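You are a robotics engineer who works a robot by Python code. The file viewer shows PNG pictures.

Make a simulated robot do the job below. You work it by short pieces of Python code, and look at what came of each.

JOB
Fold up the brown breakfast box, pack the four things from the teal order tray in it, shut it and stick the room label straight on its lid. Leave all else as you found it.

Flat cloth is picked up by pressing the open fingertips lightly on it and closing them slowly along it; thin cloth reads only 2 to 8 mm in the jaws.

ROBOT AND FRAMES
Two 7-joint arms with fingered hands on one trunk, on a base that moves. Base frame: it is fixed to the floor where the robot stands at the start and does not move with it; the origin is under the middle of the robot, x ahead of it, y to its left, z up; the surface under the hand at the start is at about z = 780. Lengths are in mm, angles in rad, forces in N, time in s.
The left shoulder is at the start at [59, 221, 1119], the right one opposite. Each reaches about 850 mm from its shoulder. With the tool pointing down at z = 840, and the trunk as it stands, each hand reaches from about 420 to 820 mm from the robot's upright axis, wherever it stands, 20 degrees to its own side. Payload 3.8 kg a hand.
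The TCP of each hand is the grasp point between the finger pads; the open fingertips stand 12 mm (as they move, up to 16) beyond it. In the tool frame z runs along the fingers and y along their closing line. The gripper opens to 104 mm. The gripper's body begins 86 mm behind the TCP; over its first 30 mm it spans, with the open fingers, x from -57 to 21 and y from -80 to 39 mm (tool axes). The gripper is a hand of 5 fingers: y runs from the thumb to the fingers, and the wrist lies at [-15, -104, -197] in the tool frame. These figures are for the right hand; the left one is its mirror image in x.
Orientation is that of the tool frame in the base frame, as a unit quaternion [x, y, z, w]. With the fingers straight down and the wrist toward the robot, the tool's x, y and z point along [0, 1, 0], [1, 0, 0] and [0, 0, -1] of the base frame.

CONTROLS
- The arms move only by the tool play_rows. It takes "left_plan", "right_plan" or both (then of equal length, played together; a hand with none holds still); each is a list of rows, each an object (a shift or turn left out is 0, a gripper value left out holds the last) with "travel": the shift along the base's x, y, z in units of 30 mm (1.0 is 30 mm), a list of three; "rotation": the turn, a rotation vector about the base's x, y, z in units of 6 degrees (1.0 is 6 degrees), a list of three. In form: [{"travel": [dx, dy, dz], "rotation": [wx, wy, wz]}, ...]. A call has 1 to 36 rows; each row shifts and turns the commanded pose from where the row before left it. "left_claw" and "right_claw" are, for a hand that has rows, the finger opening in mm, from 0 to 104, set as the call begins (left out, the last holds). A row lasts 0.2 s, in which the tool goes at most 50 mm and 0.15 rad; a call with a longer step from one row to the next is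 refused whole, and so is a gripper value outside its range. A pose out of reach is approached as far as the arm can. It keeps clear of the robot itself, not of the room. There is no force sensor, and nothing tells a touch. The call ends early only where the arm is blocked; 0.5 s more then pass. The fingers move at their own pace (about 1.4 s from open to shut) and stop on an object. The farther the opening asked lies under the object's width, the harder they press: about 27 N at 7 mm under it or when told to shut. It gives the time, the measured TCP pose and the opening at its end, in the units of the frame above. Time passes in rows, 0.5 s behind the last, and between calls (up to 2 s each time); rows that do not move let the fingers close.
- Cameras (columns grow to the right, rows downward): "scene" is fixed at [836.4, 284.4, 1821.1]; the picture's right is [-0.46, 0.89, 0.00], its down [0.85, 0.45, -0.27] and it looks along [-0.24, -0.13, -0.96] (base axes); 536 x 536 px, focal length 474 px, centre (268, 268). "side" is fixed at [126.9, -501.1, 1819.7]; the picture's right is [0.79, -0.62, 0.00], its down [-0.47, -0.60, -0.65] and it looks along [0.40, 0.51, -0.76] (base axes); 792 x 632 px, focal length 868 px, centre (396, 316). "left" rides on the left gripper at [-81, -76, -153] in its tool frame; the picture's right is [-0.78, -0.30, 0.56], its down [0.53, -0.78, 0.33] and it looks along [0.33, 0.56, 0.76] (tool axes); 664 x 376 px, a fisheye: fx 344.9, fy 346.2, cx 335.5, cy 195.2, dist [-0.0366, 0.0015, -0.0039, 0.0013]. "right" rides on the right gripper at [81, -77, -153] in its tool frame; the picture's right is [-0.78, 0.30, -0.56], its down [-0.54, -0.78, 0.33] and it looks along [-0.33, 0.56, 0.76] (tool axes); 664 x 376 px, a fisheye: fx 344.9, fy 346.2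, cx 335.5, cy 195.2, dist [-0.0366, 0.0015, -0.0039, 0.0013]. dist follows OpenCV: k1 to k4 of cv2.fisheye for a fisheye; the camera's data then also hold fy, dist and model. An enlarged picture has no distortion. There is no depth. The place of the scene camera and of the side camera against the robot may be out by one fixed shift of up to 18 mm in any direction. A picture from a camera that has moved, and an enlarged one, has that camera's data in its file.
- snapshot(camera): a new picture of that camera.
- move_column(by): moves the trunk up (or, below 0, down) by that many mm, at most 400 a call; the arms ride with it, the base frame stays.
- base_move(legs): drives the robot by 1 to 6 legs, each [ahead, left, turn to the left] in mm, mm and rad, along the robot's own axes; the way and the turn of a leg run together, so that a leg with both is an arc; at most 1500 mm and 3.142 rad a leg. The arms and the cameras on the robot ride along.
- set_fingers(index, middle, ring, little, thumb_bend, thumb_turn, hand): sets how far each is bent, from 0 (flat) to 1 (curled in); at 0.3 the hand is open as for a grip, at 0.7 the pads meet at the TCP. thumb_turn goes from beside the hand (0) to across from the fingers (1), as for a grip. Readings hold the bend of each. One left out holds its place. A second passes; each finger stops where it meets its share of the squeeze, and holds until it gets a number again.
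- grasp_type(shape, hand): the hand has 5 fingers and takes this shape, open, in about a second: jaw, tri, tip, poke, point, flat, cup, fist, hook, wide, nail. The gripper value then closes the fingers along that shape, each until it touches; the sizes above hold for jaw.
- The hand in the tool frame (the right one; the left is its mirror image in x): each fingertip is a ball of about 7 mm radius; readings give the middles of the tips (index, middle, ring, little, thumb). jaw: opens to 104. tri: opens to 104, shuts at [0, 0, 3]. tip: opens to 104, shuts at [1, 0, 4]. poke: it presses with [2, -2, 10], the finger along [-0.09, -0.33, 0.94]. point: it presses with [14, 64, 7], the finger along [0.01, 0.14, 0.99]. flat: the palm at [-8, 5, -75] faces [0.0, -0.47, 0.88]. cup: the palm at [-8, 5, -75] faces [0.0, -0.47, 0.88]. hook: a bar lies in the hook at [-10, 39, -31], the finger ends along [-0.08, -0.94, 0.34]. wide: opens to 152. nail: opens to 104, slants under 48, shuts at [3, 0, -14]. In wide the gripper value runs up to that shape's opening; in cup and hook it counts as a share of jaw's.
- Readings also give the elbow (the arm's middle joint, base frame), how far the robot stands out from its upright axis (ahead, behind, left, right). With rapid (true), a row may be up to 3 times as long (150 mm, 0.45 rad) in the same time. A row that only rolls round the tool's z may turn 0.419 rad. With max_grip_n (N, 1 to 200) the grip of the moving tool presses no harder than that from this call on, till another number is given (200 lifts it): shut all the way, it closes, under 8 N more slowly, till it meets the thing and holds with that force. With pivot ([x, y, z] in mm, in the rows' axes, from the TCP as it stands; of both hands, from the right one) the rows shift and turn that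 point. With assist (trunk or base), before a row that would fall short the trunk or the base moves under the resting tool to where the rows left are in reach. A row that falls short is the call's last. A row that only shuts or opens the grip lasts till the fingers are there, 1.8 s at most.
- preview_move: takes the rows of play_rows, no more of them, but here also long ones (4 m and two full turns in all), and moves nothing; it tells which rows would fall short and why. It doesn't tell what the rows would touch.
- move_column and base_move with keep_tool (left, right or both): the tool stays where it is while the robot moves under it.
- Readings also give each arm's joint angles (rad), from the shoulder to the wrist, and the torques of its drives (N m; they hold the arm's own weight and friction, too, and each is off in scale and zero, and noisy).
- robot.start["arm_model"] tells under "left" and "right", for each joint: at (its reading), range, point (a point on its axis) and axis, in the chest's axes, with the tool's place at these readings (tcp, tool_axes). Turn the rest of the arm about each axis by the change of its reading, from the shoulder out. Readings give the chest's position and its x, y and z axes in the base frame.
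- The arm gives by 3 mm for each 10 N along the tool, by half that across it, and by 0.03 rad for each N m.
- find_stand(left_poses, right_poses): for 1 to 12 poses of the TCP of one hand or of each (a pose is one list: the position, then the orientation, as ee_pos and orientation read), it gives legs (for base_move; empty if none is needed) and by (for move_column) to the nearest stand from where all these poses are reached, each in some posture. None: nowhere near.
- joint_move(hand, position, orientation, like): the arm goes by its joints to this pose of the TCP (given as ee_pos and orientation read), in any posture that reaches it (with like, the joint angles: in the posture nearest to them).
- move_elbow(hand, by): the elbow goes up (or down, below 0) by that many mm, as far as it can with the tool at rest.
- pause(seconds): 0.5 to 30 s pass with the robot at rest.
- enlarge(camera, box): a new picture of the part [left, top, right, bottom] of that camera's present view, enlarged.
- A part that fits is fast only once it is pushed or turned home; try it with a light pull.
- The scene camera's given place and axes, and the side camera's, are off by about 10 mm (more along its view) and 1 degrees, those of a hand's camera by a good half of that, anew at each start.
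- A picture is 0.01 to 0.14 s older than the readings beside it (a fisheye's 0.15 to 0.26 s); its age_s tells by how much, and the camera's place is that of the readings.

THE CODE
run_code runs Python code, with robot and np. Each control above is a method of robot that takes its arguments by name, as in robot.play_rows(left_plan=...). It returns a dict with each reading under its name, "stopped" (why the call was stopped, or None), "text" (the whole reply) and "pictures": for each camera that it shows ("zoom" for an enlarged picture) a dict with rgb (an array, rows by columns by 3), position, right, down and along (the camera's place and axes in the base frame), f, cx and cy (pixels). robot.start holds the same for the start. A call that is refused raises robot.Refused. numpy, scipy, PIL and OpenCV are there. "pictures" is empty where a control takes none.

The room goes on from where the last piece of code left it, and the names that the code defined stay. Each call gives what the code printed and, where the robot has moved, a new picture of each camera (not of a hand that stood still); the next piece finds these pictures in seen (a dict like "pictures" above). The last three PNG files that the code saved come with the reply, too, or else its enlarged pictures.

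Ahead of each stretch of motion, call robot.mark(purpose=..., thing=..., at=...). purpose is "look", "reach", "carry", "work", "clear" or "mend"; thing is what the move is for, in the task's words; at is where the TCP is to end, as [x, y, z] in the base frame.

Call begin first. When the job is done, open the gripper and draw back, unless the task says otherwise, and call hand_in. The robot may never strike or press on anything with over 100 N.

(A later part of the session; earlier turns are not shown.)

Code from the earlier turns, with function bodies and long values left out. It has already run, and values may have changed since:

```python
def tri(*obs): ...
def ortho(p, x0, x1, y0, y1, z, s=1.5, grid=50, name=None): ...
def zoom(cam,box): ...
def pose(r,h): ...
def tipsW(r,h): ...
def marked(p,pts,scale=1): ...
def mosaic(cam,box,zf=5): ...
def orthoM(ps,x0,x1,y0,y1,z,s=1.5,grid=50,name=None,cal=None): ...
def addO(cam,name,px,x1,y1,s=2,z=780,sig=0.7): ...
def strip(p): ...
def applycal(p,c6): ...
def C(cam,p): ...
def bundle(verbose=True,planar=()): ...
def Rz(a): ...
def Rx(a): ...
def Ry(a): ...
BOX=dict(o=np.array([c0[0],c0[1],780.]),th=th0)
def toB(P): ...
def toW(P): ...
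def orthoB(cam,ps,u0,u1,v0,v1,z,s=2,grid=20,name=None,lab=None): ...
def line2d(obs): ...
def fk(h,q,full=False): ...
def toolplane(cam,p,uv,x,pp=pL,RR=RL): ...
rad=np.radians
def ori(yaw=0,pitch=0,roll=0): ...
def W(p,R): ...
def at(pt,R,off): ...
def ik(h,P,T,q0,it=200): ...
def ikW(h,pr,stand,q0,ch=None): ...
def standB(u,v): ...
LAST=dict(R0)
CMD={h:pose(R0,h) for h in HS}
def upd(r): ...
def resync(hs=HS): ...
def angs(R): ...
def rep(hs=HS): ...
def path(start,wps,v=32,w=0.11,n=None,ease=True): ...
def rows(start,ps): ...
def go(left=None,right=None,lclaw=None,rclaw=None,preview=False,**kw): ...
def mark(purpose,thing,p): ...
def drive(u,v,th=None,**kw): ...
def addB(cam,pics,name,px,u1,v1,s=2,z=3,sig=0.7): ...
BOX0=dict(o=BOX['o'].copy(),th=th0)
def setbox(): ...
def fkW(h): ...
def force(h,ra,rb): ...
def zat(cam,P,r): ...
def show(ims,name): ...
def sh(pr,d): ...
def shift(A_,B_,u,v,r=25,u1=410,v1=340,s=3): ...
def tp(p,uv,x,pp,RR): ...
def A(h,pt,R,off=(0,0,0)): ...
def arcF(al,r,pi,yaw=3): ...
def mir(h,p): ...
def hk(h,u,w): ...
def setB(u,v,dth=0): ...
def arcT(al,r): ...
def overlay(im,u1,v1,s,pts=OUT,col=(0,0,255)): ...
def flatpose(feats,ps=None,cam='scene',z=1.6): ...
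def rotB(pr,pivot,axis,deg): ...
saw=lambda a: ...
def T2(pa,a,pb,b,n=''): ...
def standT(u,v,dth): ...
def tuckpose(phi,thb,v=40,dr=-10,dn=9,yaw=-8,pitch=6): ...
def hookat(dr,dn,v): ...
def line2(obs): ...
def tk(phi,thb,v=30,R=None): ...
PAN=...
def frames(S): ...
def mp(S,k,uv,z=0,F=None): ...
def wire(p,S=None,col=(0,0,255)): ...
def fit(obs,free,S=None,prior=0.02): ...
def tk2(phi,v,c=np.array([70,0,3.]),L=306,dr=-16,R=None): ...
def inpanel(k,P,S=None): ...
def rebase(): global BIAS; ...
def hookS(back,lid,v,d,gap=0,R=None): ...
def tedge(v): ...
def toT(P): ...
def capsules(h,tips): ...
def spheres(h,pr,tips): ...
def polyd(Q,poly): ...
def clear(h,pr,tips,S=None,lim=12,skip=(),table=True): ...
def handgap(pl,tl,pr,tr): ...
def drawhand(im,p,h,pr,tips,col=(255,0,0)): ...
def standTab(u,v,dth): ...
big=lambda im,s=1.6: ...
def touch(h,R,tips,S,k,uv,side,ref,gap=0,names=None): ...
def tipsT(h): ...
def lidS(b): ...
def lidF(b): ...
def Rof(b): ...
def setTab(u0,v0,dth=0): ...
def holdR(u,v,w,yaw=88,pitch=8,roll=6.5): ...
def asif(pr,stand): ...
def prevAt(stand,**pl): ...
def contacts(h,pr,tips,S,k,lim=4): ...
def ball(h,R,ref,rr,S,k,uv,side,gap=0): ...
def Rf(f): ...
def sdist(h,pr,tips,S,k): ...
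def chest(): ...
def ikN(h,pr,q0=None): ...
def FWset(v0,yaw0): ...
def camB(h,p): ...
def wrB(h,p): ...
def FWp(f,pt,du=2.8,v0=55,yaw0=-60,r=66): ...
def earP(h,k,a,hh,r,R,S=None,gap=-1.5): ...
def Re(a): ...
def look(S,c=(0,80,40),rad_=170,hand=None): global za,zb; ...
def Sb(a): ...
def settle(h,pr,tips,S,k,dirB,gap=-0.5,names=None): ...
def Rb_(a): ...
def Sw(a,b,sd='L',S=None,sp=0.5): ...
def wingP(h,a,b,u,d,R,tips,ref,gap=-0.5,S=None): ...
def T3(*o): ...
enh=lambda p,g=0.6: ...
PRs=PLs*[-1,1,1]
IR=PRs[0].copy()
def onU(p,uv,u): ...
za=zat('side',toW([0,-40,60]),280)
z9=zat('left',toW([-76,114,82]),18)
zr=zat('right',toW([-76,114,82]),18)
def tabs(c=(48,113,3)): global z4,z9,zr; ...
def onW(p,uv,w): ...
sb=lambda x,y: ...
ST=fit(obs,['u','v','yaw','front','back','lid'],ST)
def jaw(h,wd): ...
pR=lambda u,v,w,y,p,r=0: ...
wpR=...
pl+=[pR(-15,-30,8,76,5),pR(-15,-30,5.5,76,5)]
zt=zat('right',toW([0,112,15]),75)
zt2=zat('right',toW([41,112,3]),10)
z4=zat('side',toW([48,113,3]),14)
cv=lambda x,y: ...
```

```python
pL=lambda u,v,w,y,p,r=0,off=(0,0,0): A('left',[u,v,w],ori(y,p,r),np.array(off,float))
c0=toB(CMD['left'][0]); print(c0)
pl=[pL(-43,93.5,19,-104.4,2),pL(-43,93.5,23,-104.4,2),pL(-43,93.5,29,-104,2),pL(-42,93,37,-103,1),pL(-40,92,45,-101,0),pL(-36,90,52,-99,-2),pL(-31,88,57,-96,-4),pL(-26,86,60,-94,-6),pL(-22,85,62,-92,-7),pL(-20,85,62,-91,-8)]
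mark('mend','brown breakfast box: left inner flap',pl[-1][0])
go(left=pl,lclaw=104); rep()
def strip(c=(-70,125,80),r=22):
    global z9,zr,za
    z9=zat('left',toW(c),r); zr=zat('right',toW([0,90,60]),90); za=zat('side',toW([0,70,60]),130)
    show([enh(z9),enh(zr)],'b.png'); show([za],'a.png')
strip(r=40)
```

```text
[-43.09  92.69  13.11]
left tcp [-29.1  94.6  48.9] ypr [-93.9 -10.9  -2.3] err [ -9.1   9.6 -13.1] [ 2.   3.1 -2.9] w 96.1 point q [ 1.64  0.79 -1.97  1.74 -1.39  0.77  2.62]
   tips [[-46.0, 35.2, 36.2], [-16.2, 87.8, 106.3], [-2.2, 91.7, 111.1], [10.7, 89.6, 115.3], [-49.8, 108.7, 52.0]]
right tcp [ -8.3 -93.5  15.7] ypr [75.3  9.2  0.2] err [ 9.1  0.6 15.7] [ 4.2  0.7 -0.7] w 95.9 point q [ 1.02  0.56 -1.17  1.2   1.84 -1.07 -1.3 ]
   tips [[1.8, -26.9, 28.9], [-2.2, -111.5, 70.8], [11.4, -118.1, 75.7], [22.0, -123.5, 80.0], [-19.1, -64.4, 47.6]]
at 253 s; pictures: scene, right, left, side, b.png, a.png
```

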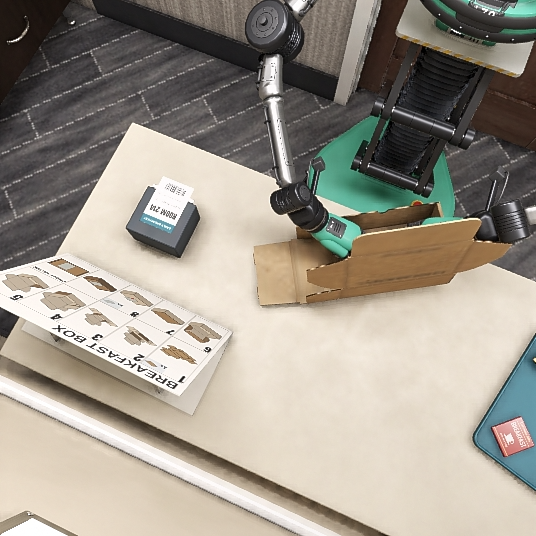

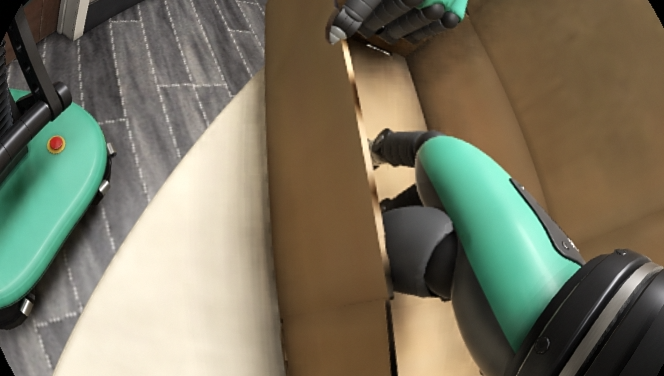

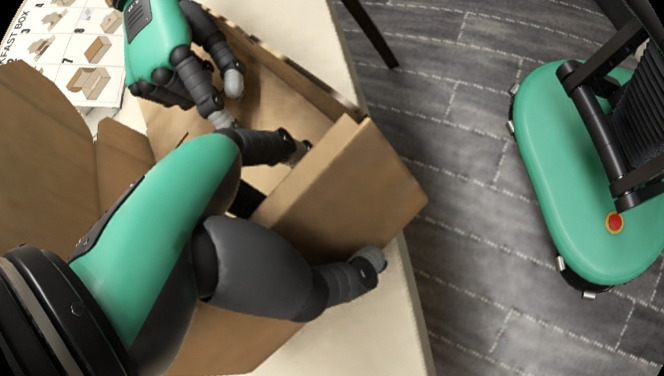

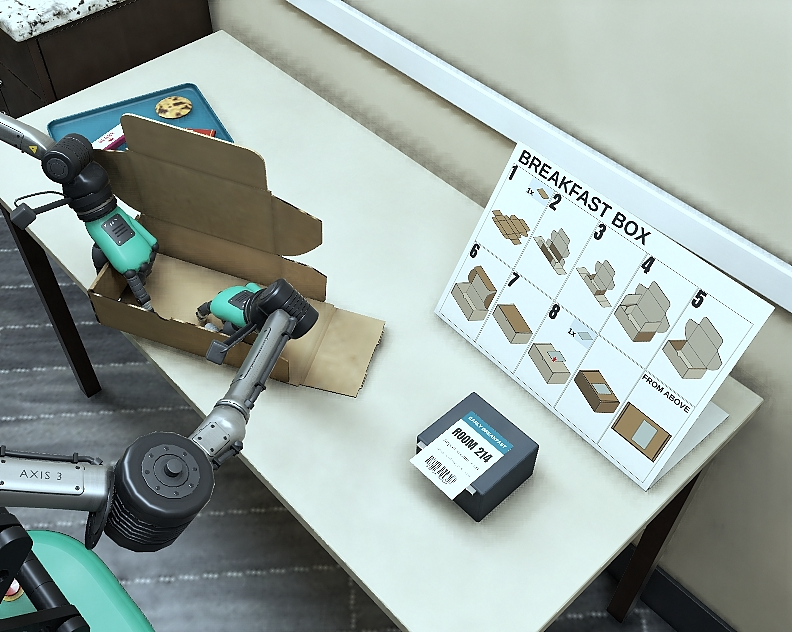

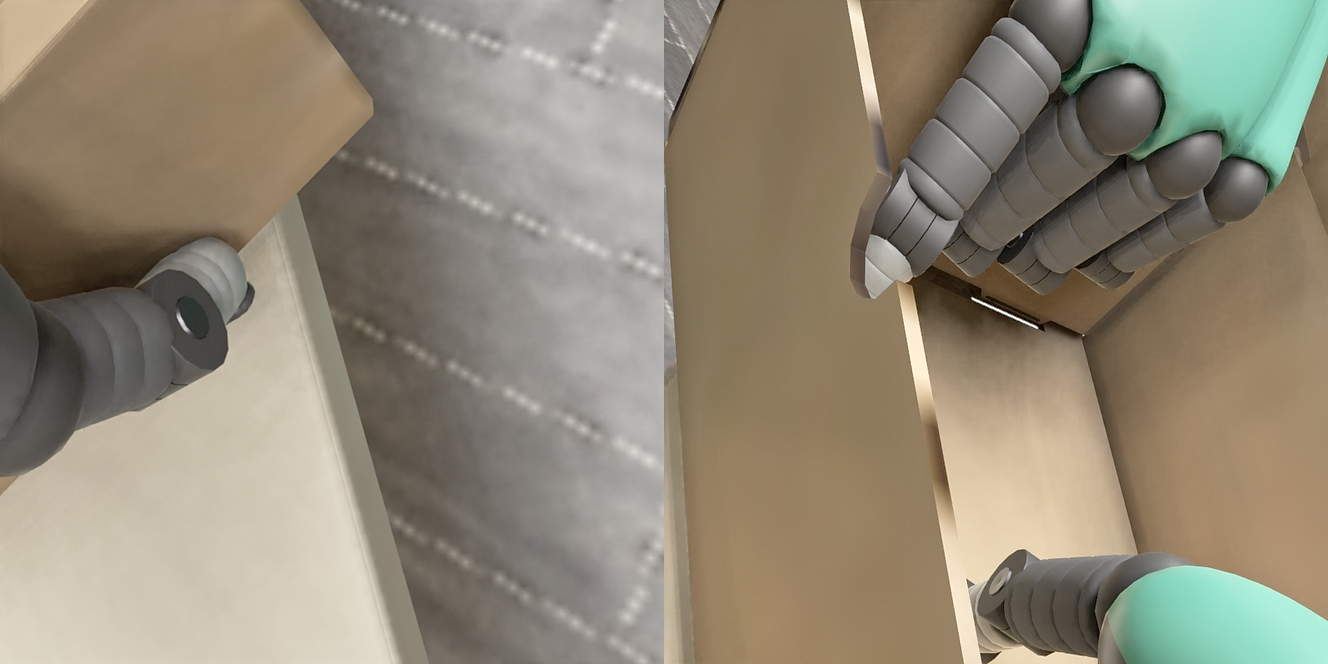

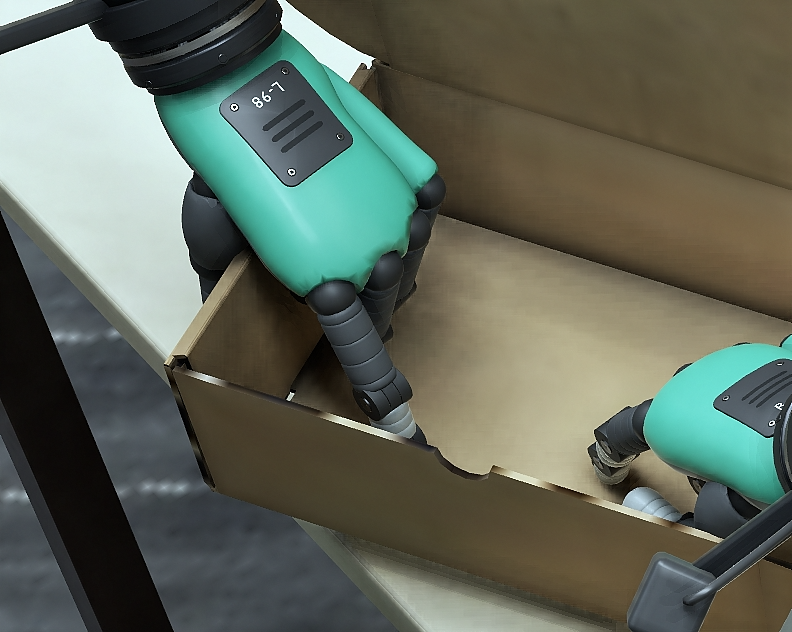

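```python
print(LAST['left_bend'],LAST['left_fingertips'],LAST['right_bend'],LAST['right_fingertips'])
zb=zat('scene',toW((10,-70,60)),250); za=zat('side',toW((10,-60,60)),240)
show([za],'a.png'); show([big(zb['rgb'],1.6)],'b.png')
```

```text
[0.29, 1.0, 1.0, 1.0, 0.47, 0.88] [[-12.4, 61.8, 1.5], [11.0, -5.2, -58.0], [24.5, -10.9, -62.3], [37.3, -10.6, -67.2], [-21.7, -12.9, 0.2]] [0.25, 1.0, 1.0, 1.0, 0.98, 0.87] [[7.2, 68.2, -2.3], [-10.3, -6.8, -57.0], [-25.1, -8.9, -62.3], [-36.7, -10.7, -67.0], [18.0, 30.1, -27.4]]
at 253 s; pictures: a.png, b.png
```

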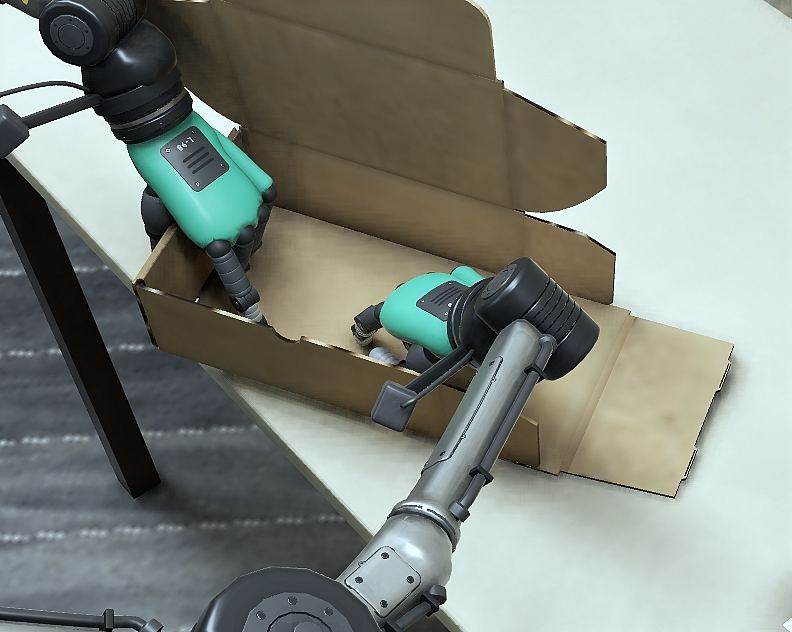

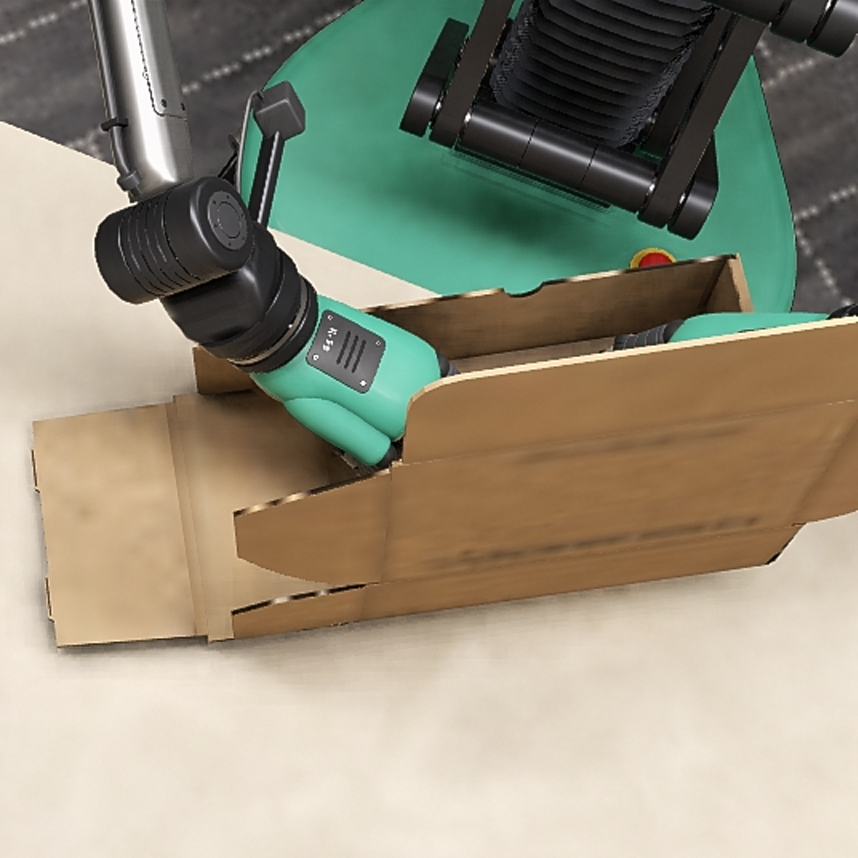

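```python
sb=lambda x,y:(x/1.6,y/1.6)
obs=[(za,(733,344),'inR',(71,-290.7)),(za,(674,497),'inR',(-71,-290.7)),(za,(630,310),'sideR',(78.2,-203)),(za,(558,475),'sideR',(-78.2,-203)),(za,(240,127),'back',(161,116)),(za,(135,284),'front',(-159.8,116)),(za,(157,348),'bot',(-78,118)),(za,(615,253),'ebR',(142,-188)),(za,(538,423),'efR',(-142,-188)),(za,(501,81),'lid',(311,-108)),(za,(605,142),'dustR',(278,-182)),
(zb,sb(33,421),'inR',(-71,-290.7)),(zb,sb(57,646),'inR',(71,-290.7)),(zb,sb(174,396),'sideR',(-78.2,-203)),(zb,sb(209,642),'sideR',(78.2,-203)),(zb,sb(768,564),'bot',(78,118)),(zb,sb(391,461),'lid',(311,-108)),(zb,sb(194,348),'efR',(-142,-188)),(zb,sb(735,255),'front',(-159.8,116)),(zb,sb(234,513),'dustR',(278,-182)),(zb,sb(232,613),'ebR',(142,-188))]
S1=fit(obs,['u','v','w','yaw','pitch','roll','front','back','lid','sideR'],dict(ST,yaw=14,w=20))
print(clear('right',pose(LAST,'right'),tipsT('right'),S1,lim=10)); print(clear('left',pose(LAST,'left'),tipsT('left'),S1,lim=6))
print(mp(S1,'bot',PAN['bot'][3]).round(1),mp(S1,'inR',PAN['inR'][3]).round(1))
print(LAST['left_joint torques'],LAST['right_joint torques'])
```

```text
{'u': 14.1, 'v': -2.4, 'w': 26.1, 'yaw': 13.0, 'pitch': 5.4, 'roll': 5.8, 'front': 89.7, 'back': 86.9, 'lid': 7.5, 'sideR': 2.5} err [1.1 0.6 1.4 1.8 1.9 1.  0.2 1.  0.8 1.3 0.4 1.1 0.4 1.6 1.3 0.2 0.9 0.5 0.7 0.6 0.9]
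{'bot:i3': -2, 'front:t1': -1, 'front:t2': 3}
{'dustL:wrist': -20, 'sideL:t1': -6, 'stripL:t1': -6, 'sideL:t3': -2, 'inL:t1': -2, 'efL:t3': 0, 'inL:r2': 0, 'inL:m2': 0, 'bot:i3': 1, 'efL:t1': 1, 'inL:r3': 1, 'ebL:r2': 2, 'inL:m3': 2, 'efL:m2': 3, 'ebL:r3': 3, 'inL:l2': 3, 'inL:t3': 3, 'efL:m3': 4, 'dustL:flange': 4, 'inL:l3': 4, 'sideL:r2': 5, 'sideL:m2': 5, 'ebL:l2': 6, 'sideL:r3': 6, 'sideL:t2': 6}
[[ -33.5 -134.     7.8]
 [ 116.8  -99.1   22.4]
 [  61.7  129.1   46. ]
 [ -88.7   94.3   31.4]] [[  -9.2 -221.6    3. ]
 [  12.6 -300.3   -1.3]
 [ 150.3 -268.4   12.1]
 [ 134.4 -188.3   16.9]]
[28.48, -0.31, 20.43, -2.96, 0.47, -5.66, 0.58] [-0.22, 1.3, -6.18, 1.46, -2.9, -3.02, -0.48]
at 253 s; pictures: none, as the robot has not moved
```

```python
Rb,tb=frames(S1)['bot']; RbW=Rz(BOX['th'])@Rb; tbW=toW(tb-Rb[:,2]*0.8)
def relp(pr): return RbW.T@(pr[0]-tbW),RbW.T@pr[1]
relL=relp(pose(LAST,'left')); relR=relp(pose(LAST,'right'))
def boxT(u0,v0,w,yaw,pitch=0,roll=0):
    R=Rz(BOX0['th']+rad(yaw))@Ry(-rad(pitch))@Rx(rad(roll)); return np.array([u0,v0,w])@Rz(BOX0['th']).T+BOX0['o'],R
def comp(b,r): return b[0]+b[1]@r[0],b[1]@r[1]
print('box now',toT(tbW).round(1),np.degrees(BOX['th']-BOX0['th'])+S1['yaw'])
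print('left rel',relL[0].round(1),angs(Rz(BOX['th'])@relL[1]),'tips',(relL[0]+tipsT('left')@relL[1].T).round(1).tolist())
print('right rel',relR[0].round(1),angs(Rz(BOX['th'])@relR[1]),'tip',(relR[0]+tipsT('right')[0]@relR[1].T).round(1))
for wd in (20,50,80,104): print(wd,(relL[0]+jaw('left',wd)@relL[1].T).round(0).tolist())
```

```text
box now [-121.6   19.7   26.1] 29.72618144278662
left rel [-18.  106.1  14. ] [-107.7   -3.8   -5.8] tips [[-48.9, 51.4, 9.7], [-1.6, 102.3, 70.8], [13.3, 103.2, 74.1], [25.7, 98.6, 77.7], [-34.6, 124.9, 16.9]]
right rel [-43.2 -84.    2.1] [61.8  1.6  2.3] tip [-17.2 -20.6   6.6]
20 [[-29.0, 92.0, 7.0], [-13.0, 87.0, 5.0], [2.0, 81.0, 8.0], [17.0, 74.0, 20.0], [-13.0, 123.0, 12.0]]
50 [[-34.0, 78.0, 5.0], [-18.0, 73.0, 3.0], [-2.0, 67.0, 5.0], [13.0, 61.0, 20.0], [-8.0, 138.0, 14.0]]
80 [[-39.0, 64.0, 6.0], [-23.0, 59.0, 3.0], [-7.0, 52.0, 5.0], [9.0, 48.0, 22.0], [-3.0, 152.0, 15.0]]
104 [[-42.0, 52.0, 8.0], [-26.0, 47.0, 5.0], [-10.0, 41.0, 7.0], [7.0, 37.0, 25.0], [0.0, 163.0, 16.0]]
at 253 s; pictures: none, as the robot has not moved
```

```python
tgt=boxT(-152,25,3,-7)
bp=path((tbW,RbW),[boxT(-135,22,18,14,2,2),tgt],v=14,w=0.07)
relR2=(np.array([-15,-30,22])-Rz(-BOX['th'])@ori(74,5)@IR,Rz(-BOX['th'])@ori(74,5))
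print(relR2[0],len(bp))
mL,mR=pose(LAST,'left'),comp((tbW,RbW),(relR[0]+[3,-2,8],relR[1]))
plL=path(CMD['left'],[mL],n=3,ease=False); plR=path(CMD['right'],[mR],n=3,ease=False)
rr=path((relR[0]+[3,-2,8],relR[1]),[relR2],n=len(bp))
plL+=[comp(b,relL) for b in bp]; plR+=[comp(b,r_) for b,r_ in zip(bp,rr)]
r=robot.preview_move(left_plan=rows(CMD['left'],plL),right_plan=rows(CMD['right'],plR)); print(r['text'])
print(ikN('left',plL[-1]),ikN('right',plR[-1]))
for r_ in rr[::3]: print(clear('right',(toW(r_[0]),Rz(BOX['th'])@r_[1]),PRs,dict(ST,lid=7.5),lim=10,table=False))
```

```text
[-42.18 -88.09  16.51] 13
every row is in reach
left fingertips at the last pose, as now bent (base frame): [[385.0, 429.0, 792.0], [434.0, 480.0, 852.0], [449.0, 479.0, 855.0], [460.0, 474.0, 859.0], [404.0, 503.0, 796.0]]
right fingertips at the last pose, as now bent (base frame): [[422.0, 346.0, 806.0], [385.0, 275.0, 855.0], [395.0, 263.0, 859.0], [404.0, 254.0, 864.0], [390.0, 324.0, 828.0]]
(array([ 1.35,  0.6 , -1.65,  1.19, -1.11,  1.28,  1.59]), np.float64(0.0), np.float64(0.0), array([-114.,  385.,  329.])) (array([ 0.8 ,  0.85, -1.23,  2.  ,  0.67, -0.79,  0.4 ]), np.float64(0.0), np.float64(0.0), array([-431., -339.,  254.]))
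{'front:t1': 2, 'bot:i3': 4, 'front:t2': 6}
{'front:t1': 1, 'front:t2': 5, 'bot:i3': 6}
{'front:t1': -1, 'front:t2': 3, 'bot:i3': 9, 'efR:t1': 9}
{'front:t1': -2, 'front:t2': 2, 'efR:t1': 7}
{'front:t1': -3, 'front:t2': 1, 'efR:t1': 6}
at 253 s; pictures: scene, side
```

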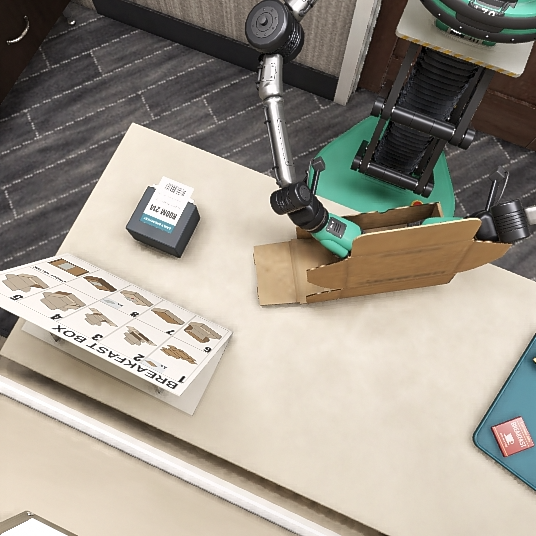

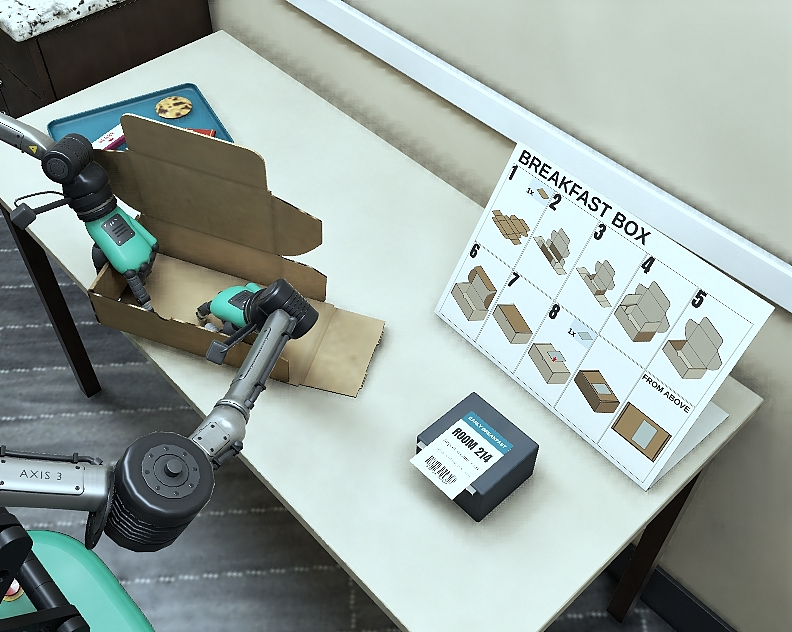

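```python
relR2=(np.array([-15,-30,22])-ori(76,5)@IR,ori(76,5))
rr=path((relR[0]+[3,-2,8],relR[1]),[relR2],n=len(bp))
plR=plR[:3]+[comp(b,r_) for b,r_ in zip(bp,rr)]
for r_ in rr[::3]: print(clear('right',(toW(r_[0]),Rz(BOX['th'])@r_[1]),PRs,dict(ST,lid=7.5),lim=10,table=False))
r=robot.preview_move(left_plan=rows(CMD['left'],plL),right_plan=rows(CMD['right'],plR)); print(r['text'][:60])
if 'every row' in r['text']:
    mark('mend','brown breakfast box: turn back and set down',plL[-1][0])
    go(left=plL,right=plR)
    setTab(-152,25,-7); ST.update(u=0,v=0,w=3,yaw=0,pitch=0,roll=0,lid=8,back=87,front=90,sideR=0); rep()
    zb=zat('scene',toW((0,-60,60)),250); za=zat('side',toW((0,-60,60)),240)
    show([wire(za)],'a.png'); show([big(wire(zb),1.6)],'b.png')
```

```text
{'front:t1': 3, 'bot:i3': 4, 'front:t2': 7}
{'bot:i3': 6, 'front:t1': 8}
{'bot:i3': 9}
{}
{}
every row is in reach
left fingertips at the last pose, as n
left tcp [-18.7 106.   15.6] ypr [-109.1   -4.3   -6.1] err [-0.8 -0.1 -1.4] [ 0.6  0.1 -1.5] w 0.0 point q [ 1.43  0.59 -1.78  1.18 -1.02  1.24  1.55]
   tips [[-53.2, 50.1, 13.1], [-4.3, 103.6, 72.8], [13.6, 99.3, 75.9], [24.9, 96.7, 79.1], [-35.0, 117.8, 20.9]]
right tcp [-15.  -93.9  18.4] ypr [75.9  4.6  0.2] err [ 2.4  0.1 -1.1] [-0.3  0.3 -0.1] w 0.0 point q [ 0.96  0.82 -1.3   1.75  1.35 -0.72 -0.44]
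   tips [[-12.7, -29.4, 23.2], [-7.6, -107.5, 74.6], [6.2, -113.6, 79.7], [16.9, -118.5, 84.2], [-25.2, -62.1, 47.9]]
at 257 s; pictures: scene, right, left, side, a.png, b.png
```

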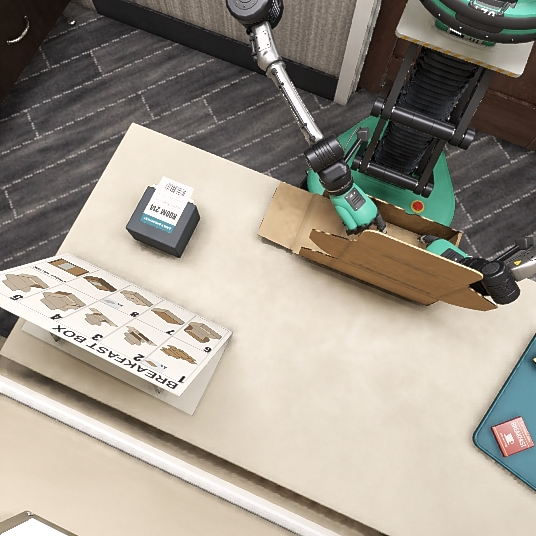

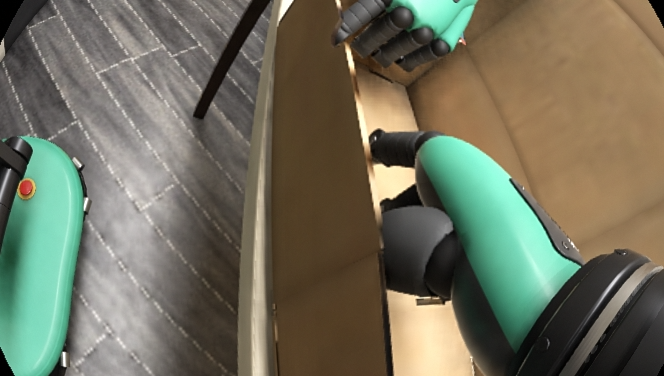

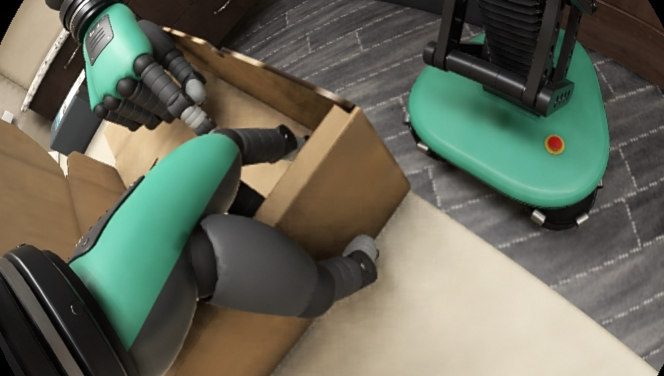

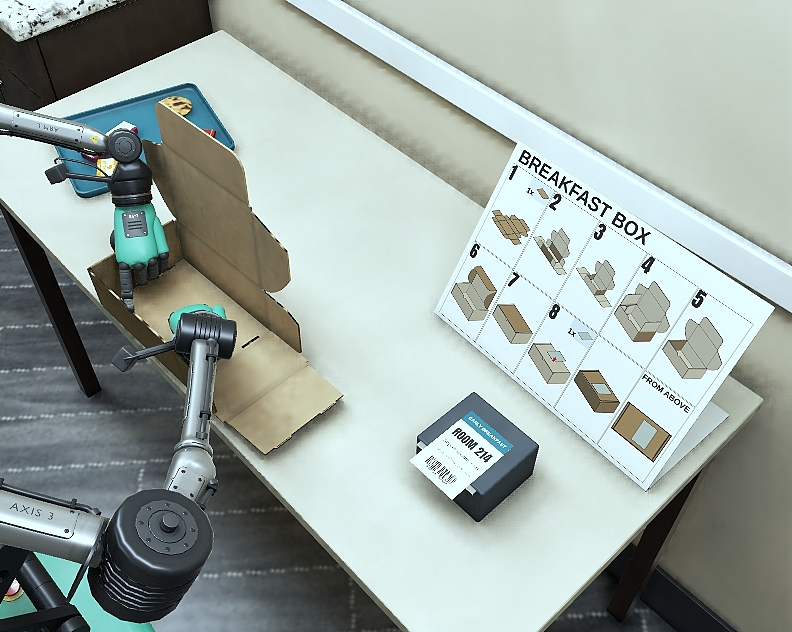

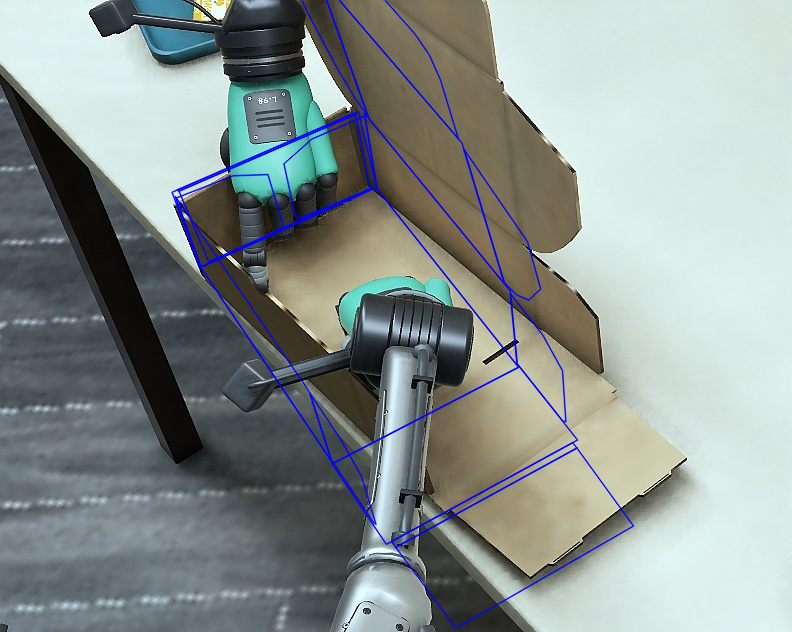

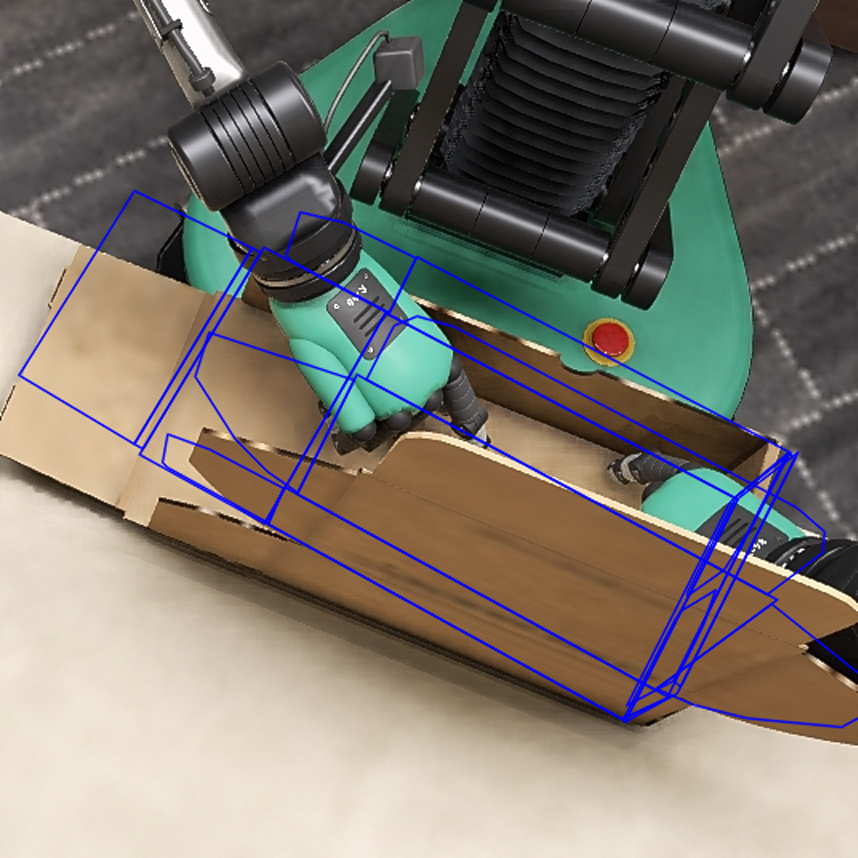

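```python
obs=[(za,(687,459),'inR',(71,-290.7)),(za,(532,576),'inR',(-71,-290.7)),(za,(613,390),'sideR',(78.2,-203)),(za,(440,508),'sideR',(-78.2,-203)),(za,(348,107),'back',(161,116)),(za,(177,203),'front',(-159.8,116)),(za,(598,319),'ebR',(142,-188)),(za,(502,81),'lid',(311,-108)),(za,(575,171),'dustR',(278,-182)),(za,(362,190),'bot',(76.7,114)),
(zb,sb(80,246),'inR',(-71,-290.7)),(zb,sb(215,292),'sideR',(-78.2,-203)),(zb,sb(124,517),'sideR',(78.2,-203)),(zb,sb(362,472),'lid',(311,-108)),(zb,sb(203,429),'dustR',(278,-182)),(zb,sb(160,499),'ebR',(142,-188)),(zb,sb(770,440),'front',(-159.8,116)),(zb,sb(806,648),'lid',(311,108))]
S1=fit(obs,['u','v','w','yaw','pitch','roll','front','back','lid','sideR'],dict(ST,yaw=7,w=10))
print(clear('right',pose(LAST,'right'),tipsT('right'),S1,lim=10)); print(clear('left',pose(LAST,'left'),tipsT('left'),S1,lim=4))
print(mp(S1,'bot',PAN['bot'][3]).round(1),mp(S1,'inR',PAN['inR'][3]).round(1))
Rb,tb=frames(S1)['bot']; RbW=Rz(BOX['th'])@Rb; tbW=toW(tb-Rb[:,2]*0.8)
relL=relp(pose(LAST,'left')); relR=relp(pose(LAST,'right'))
print('box now',toT(tbW).round(1),np.degrees(BOX['th']-BOX0['th'])+S1['yaw'])
print('left rel',relL[0].round(1),angs(Rz(BOX['th'])@relL[1]),'tips',(relL[0]+tipsT('left')@relL[1].T).round(1).tolist())
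print('right rel',relR[0].round(1),angs(Rz(BOX['th'])@relR[1]),'tip',(relR[0]+tipsT('right')[0]@relR[1].T).round(1))
print(LAST['left_bend'],LAST['left_fingertips'])
z9=zat('left',toW(mp(S1,'sideL',(-76,203))),14); zt2=zat('right',toW(mp(S1,'bot',(41,112))),12)
show([enh(z9),enh(zt2)],'b.png')
```

```text
{'u': 12.6, 'v': -0.6, 'w': 8.5, 'yaw': 8.7, 'pitch': -0.6, 'roll': -2.7, 'front': 91.8, 'back': 87.6, 'lid': 0.5, 'sideR': 0.1} err [0.3 0.7 1.6 4.1 0.4 0.7 1.8 1.7 0.7 3.9 2.  4.  0.7 0.5 2.6 0.4 3.1 1.6]
{'front:t1': -3, 'efR:t1': 0, 'front:t2': 1, 'bot:i3': 4, 'front:t3': 9}
{'dustL:wrist': -24, 'sideL:t1': -8, 'stripL:t1': -8, 'inL:t1': -5, 'sideL:t3': -3, 'bot:i3': -2, 'efL:t3': -1, 'inL:m2': 0, 'efL:t1': 1, 'inL:m3': 1, 'inL:t3': 1, 'efL:m2': 2, 'dustL:flange': 3, 'efL:m3': 4}
[[ -46.  -128.9   15.6]
 [ 107.2 -105.3   14.2]
 [  71.3  127.7    2.9]
 [ -81.9  104.1    4.4]] [[ -28.7 -218.2   20.2]
 [ -13.3 -298.3   24.3]
 [ 127.  -276.8   22.9]
 [ 117.6 -195.7   18.8]]
box now [-139.5   22.8    8.5] 1.7340120317030667
left rel [-14.9 109.7  12.2] [-117.5   -7.    -6.9] tips [[-57.4, 59.9, 6.9], [-1.5, 102.4, 69.3], [15.5, 95.3, 72.2], [26.2, 90.9, 75.3], [-29.2, 123.6, 18.1]]
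right rel [-41.6 -88.4   5.3] [67.2  7.3  0.8] tip [-29.6 -25.3  13.3]
[0.27, 1.0, 1.0, 1.0, 0.66, 0.85] [[-13.9, 64.2, -0.8], [8.3, -6.8, -58.1], [26.2, -9.0, -62.9], [37.3, -10.6, -67.2], [-19.7, -6.1, -2.8]]
at 257 s; pictures: b.png
```

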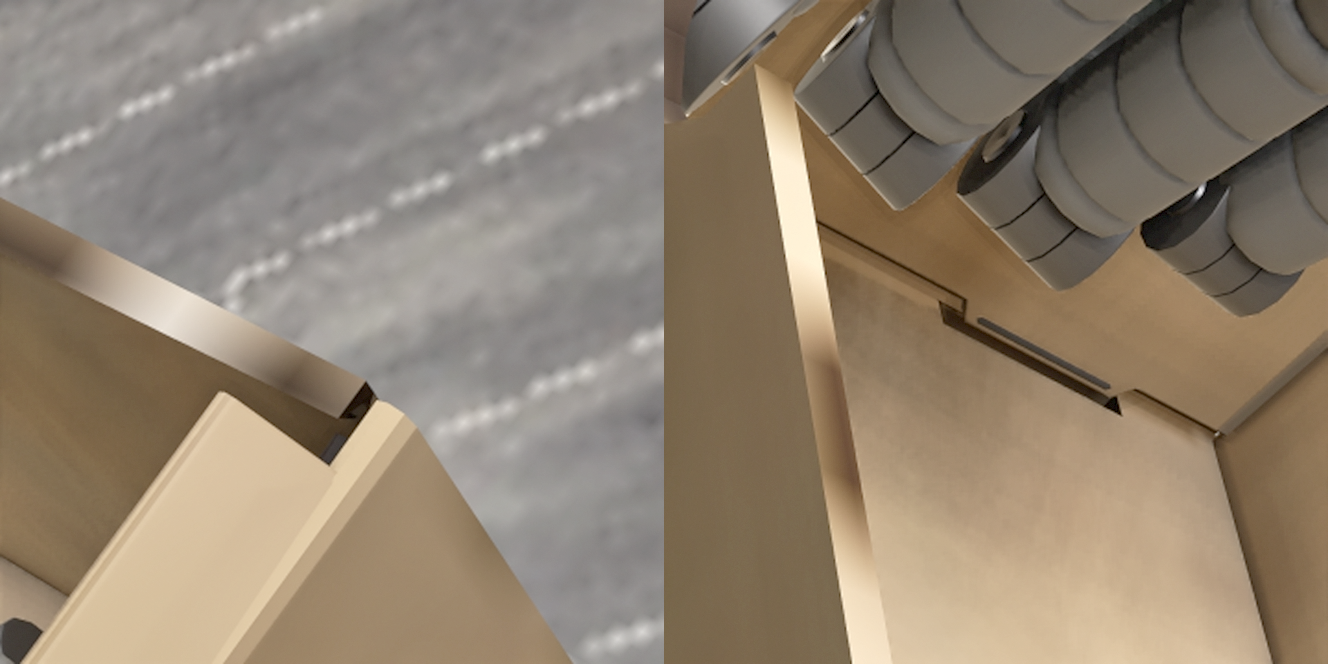

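```python
tgt=boxT(-152,25,0.5,-7)
bp=path((tbW,RbW),[tgt],v=8,w=0.04)
rr=path(relR,[(np.array([-13,-30,14])-ori(76,5)@IR,ori(76,5))],n=len(bp))
plL=[comp(b,relL) for b in bp]; plR=[comp(b,r_) for b,r_ in zip(bp,rr)]
plR+=[pR(-15,-30,9,76,5),pR(-15,-30,5.5,76,5)]; plL+=[plL[-1]]*2
r=robot.preview_move(left_plan=rows(CMD['left'],plL),right_plan=rows(CMD['right'],plR)); print(len(plL),r['text'][:60])
if 'every row' in r['text']:
    go(left=plL,right=plR); ST.update(w=0,lid=0.5); rep()
    zb=zat('scene',toW((0,-60,60)),260); za=zat('side',toW((0,-60,60)),260)
    show([wire(za)],'a.png'); show([big(wire(zb),1.6)],'b.png')
```

```text
9 every row is in reach
left fingertips at the last pose, as n
left tcp [-15.5 110.3  14.3] ypr [-118.3   -6.5   -6.7] err [-0.7  0.5  1.6] [-0.5  0.1 -0.7] w 0.0 point q [ 1.44  0.52 -1.8   1.11 -1.05  1.34  1.43]
   tips [[-57.4, 62.2, 8.4], [-0.6, 102.2, 71.0], [14.8, 96.0, 74.3], [25.4, 91.5, 77.5], [-34.3, 121.5, 20.8]]
right tcp [-16.5 -93.8   1.4] ypr [75.9  5.3  0.5] err [0.9 0.3 1.4] [ 0.4  0.4 -0.1] w 0.0 point q [ 0.94  0.8  -1.3   1.71  1.37 -0.69 -0.48]
   tips [[-15.4, -29.3, 7.0], [-8.9, -108.1, 57.4], [4.9, -114.2, 62.4], [15.6, -119.2, 66.8], [-27.1, -62.0, 30.0]]
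at 259 s; pictures: scene, right, left, side, a.png, b.png
```

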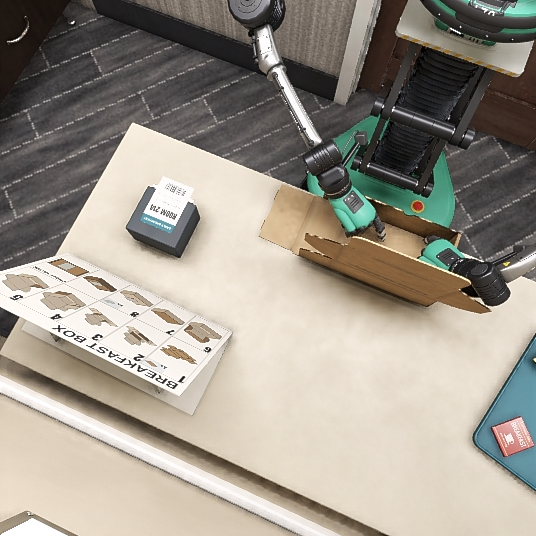

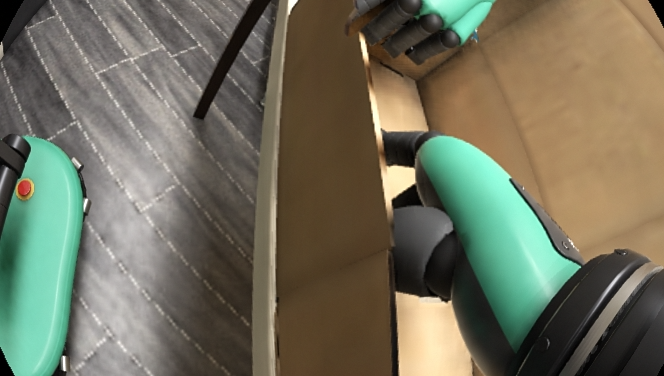

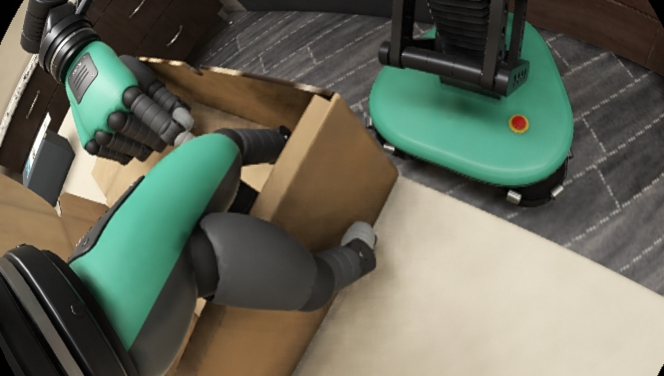

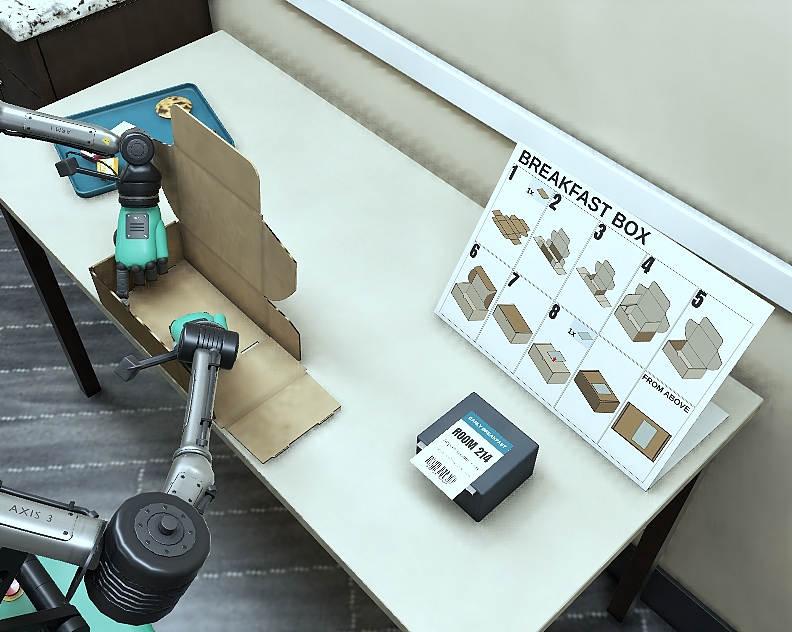

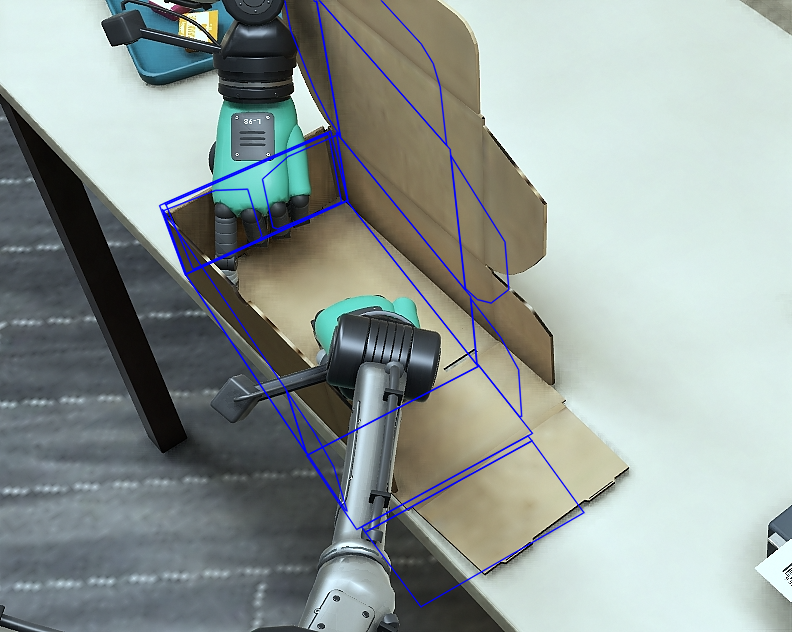

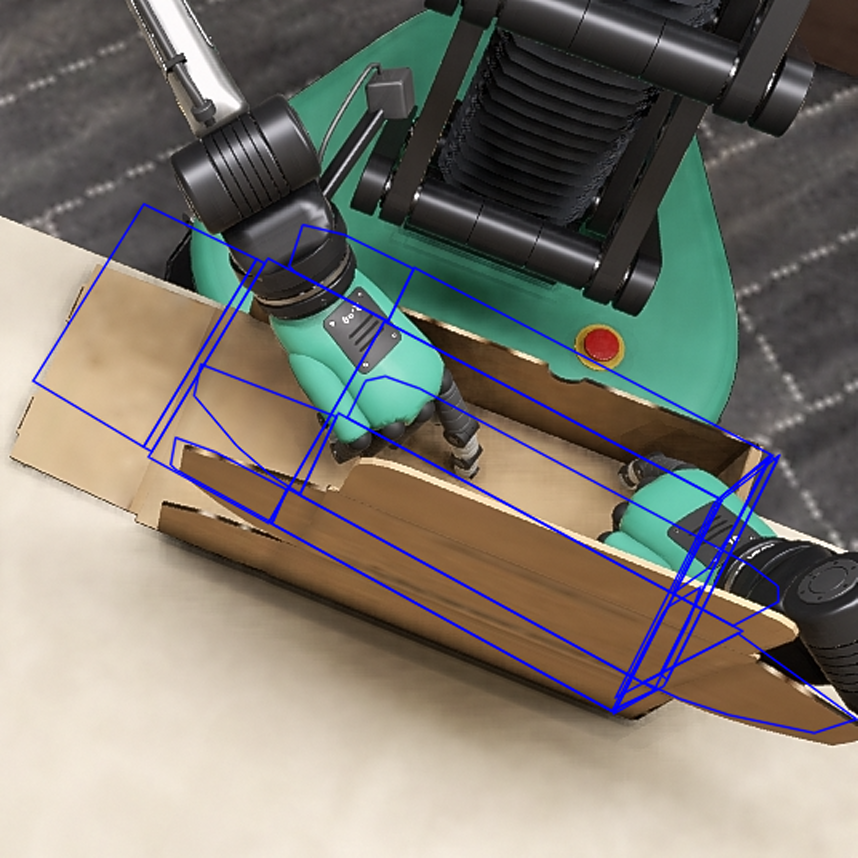

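```python
obs=[(za,(629,467),'inR',(71,-290.7)),(za,(484,574),'inR',(-71,-290.7)),(za,(565,401),'sideR',(78.2,-203)),(za,(403,510),'sideR',(-78.2,-203)),(za,(331,128),'back',(161,116)),(za,(167,215),'front',(-159.8,116)),(za,(553,334),'ebR',(142,-188)),(za,(483,113),'lid',(311,-108)),(za,(546,203),'dustR',(278,-182)),(za,(344,203),'bot',(76.7,114)),
(zb,sb(97,265),'inR',(-71,-290.7)),(zb,sb(10,457),'inR',(71,-290.7)),(zb,sb(135,519),'sideR',(78.2,-203)),(zb,sb(330,490),'lid',(311,-108)),(zb,sb(186,445),'dustR',(278,-182)),(zb,sb(163,502),'ebR',(142,-188)),(zb,sb(751,446),'front',(-159.8,116)),(zb,sb(757,657),'lid',(311,108)),(zb,sb(637,718),'back',(161,116))]
ST=fit(obs,['u','v','yaw','front','back','lid'],dict(ST,yaw=7,w=0)); rebase()
print('box now',toT(BOX['o']).round(1),np.degrees(BOX['th']-BOX0['th']),[round(tedge(v)) for v in (118,0,-118,-280)])
rep()
print(clear('right',pose(LAST,'right'),tipsT('right'),lim=10)); print(clear('left',pose(LAST,'left'),tipsT('left'),lim=4))
print(LAST['left_bend'],LAST['left_fingertips'])
p,R=pose(LAST,'left')
for wd in (20,50,80,104): print(wd,toB(p+jaw('left',wd)@R.T).round(0).tolist())
```

```text
{'u': 14.0, 'v': 1.6, 'yaw': 7.4, 'front': 90.6, 'back': 85.0, 'lid': 0.1} err [ 1.8  1.6  1.2  3.8  3.3  0.2  1.3  4.   0.7  5.8  1.2  0.6  0.2  0.7  2.3  1.3  3.4  1.7 21. ]
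box now [-137.9   24.9    0. ] 0.38805885427382064 [-76, -77, -77, -79]
left tcp [-15.4 111.5  14.3] ypr [-125.7   -6.5   -6.7] err [-0.6  0.6  1.6] [-0.5  0.1 -0.7] w 0.0 point q [ 1.44  0.52 -1.8   1.11 -1.05  1.34  1.43]
   tips [[-63.1, 69.3, 8.4], [-1.6, 101.7, 71.0], [12.8, 93.5, 74.3], [22.9, 87.7, 77.5], [-32.6, 125.1, 20.8]]
right tcp [-42.6 -90.7   1.4] ypr [68.6  5.3  0.5] err [0.9 0.2 1.4] [ 0.4  0.4 -0.1] w 0.0 point q [ 0.94  0.8  -1.3   1.71  1.37 -0.69 -0.48]
   tips [[-33.1, -26.9, 7.0], [-36.9, -105.8, 57.4], [-24.0, -113.7, 62.4], [-14.0, -120.0, 66.8], [-49.0, -57.8, 30.0]]
{'bot:i3': -2, 'front:t1': -2, 'table:i3': 0, 'front:t2': 2, 'efR:t1': 2, 'front:t3': 9}
{'dustL:wrist': -20, 'sideL:t1': -7, 'stripL:t1': -7, 'inL:t1': -3, 'sideL:t3': -2, 'bot:i3': 0, 'efL:t3': 0, 'inL:m2': 0, 'table:i3': 1, 'efL:t1': 2, 'inL:m3': 2, 'efL:m2': 3, 'inL:t3': 3, 'lid:wrist': 4}
[0.29, 1.0, 1.0, 1.0, 0.73, 0.84] [[-13.3, 62.6, 0.4], [10.2, -6.6, -57.9], [26.2, -9.0, -62.9], [37.3, -10.6, -67.2], [-22.5, -1.4, -3.8]]
20 [[-30.0, 102.0, 7.0], [-17.0, 93.0, 5.0], [-4.0, 82.0, 7.0], [8.0, 70.0, 18.0], [-5.0, 126.0, 14.0]]
50 [[-39.0, 91.0, 4.0], [-26.0, 81.0, 2.0], [-13.0, 70.0, 3.0], [-0.0, 59.0, 18.0], [4.0, 138.0, 16.0]]
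80 [[-48.0, 78.0, 4.0], [-34.0, 69.0, 1.0], [-21.0, 58.0, 3.0], [-8.0, 47.0, 19.0], [13.0, 150.0, 17.0]]
104 [[-55.0, 68.0, 5.0], [-41.0, 59.0, 2.0], [-28.0, 47.0, 4.0], [-14.0, 38.0, 22.0], [20.0, 160.0, 19.0]]
at 259 s; pictures: none, as the robot has not moved
```

```python
mark('mend','brown breakfast box: let go of the left wall',CMD['left'][0])
r=upd(robot.set_fingers(thumb_bend=0.3,thumb_turn=1.0,hand='left')); print(LAST['left_bend'],LAST['left_fingertips']); rep()
z9=zat('left',toW((-60,125,60)),60); zr=zat('right',toW([20,100,30]),60); za=zat('side',toW([0,70,60]),130)
show([enh(z9),enh(zr)],'b.png'); show([za],'a.png')
```

```text
[0.29, 1.0, 1.0, 1.0, 0.36, 0.97] [[-13.5, 61.9, -0.3], [10.2, -6.6, -57.9], [26.2, -9.0, -62.9], [37.3, -10.6, -67.2], [-3.8, -57.0, 2.2]]
left tcp [-15.3 111.2  14.3] ypr [-125.4   -6.3   -7. ] err [-0.5  0.3  1.6] [-0.6  0.4 -0.3] w 104.6 fingers q [ 1.44  0.52 -1.8   1.1  -1.05  1.34  1.44]
   tips [[-62.5, 69.2, 9.5], [-1.1, 101.4, 70.9], [13.4, 93.4, 74.2], [23.5, 87.6, 77.2], [15.0, 159.5, 18.8]]
right tcp [-42.6 -90.2   1.3] ypr [68.6  5.6  0.5] err [0.8 0.7 1.3] [ 0.7  0.3 -0.1] w 0.0 point q [ 0.93  0.8  -1.3   1.72  1.37 -0.68 -0.48]
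   tips [[-33.2, -26.4, 7.3], [-37.1, -105.6, 57.3], [-24.3, -113.5, 62.2], [-14.2, -119.8, 66.6], [-49.7, -58.6, 31.1]]
at 261 s; pictures: scene, left, side, b.png, a.png
```

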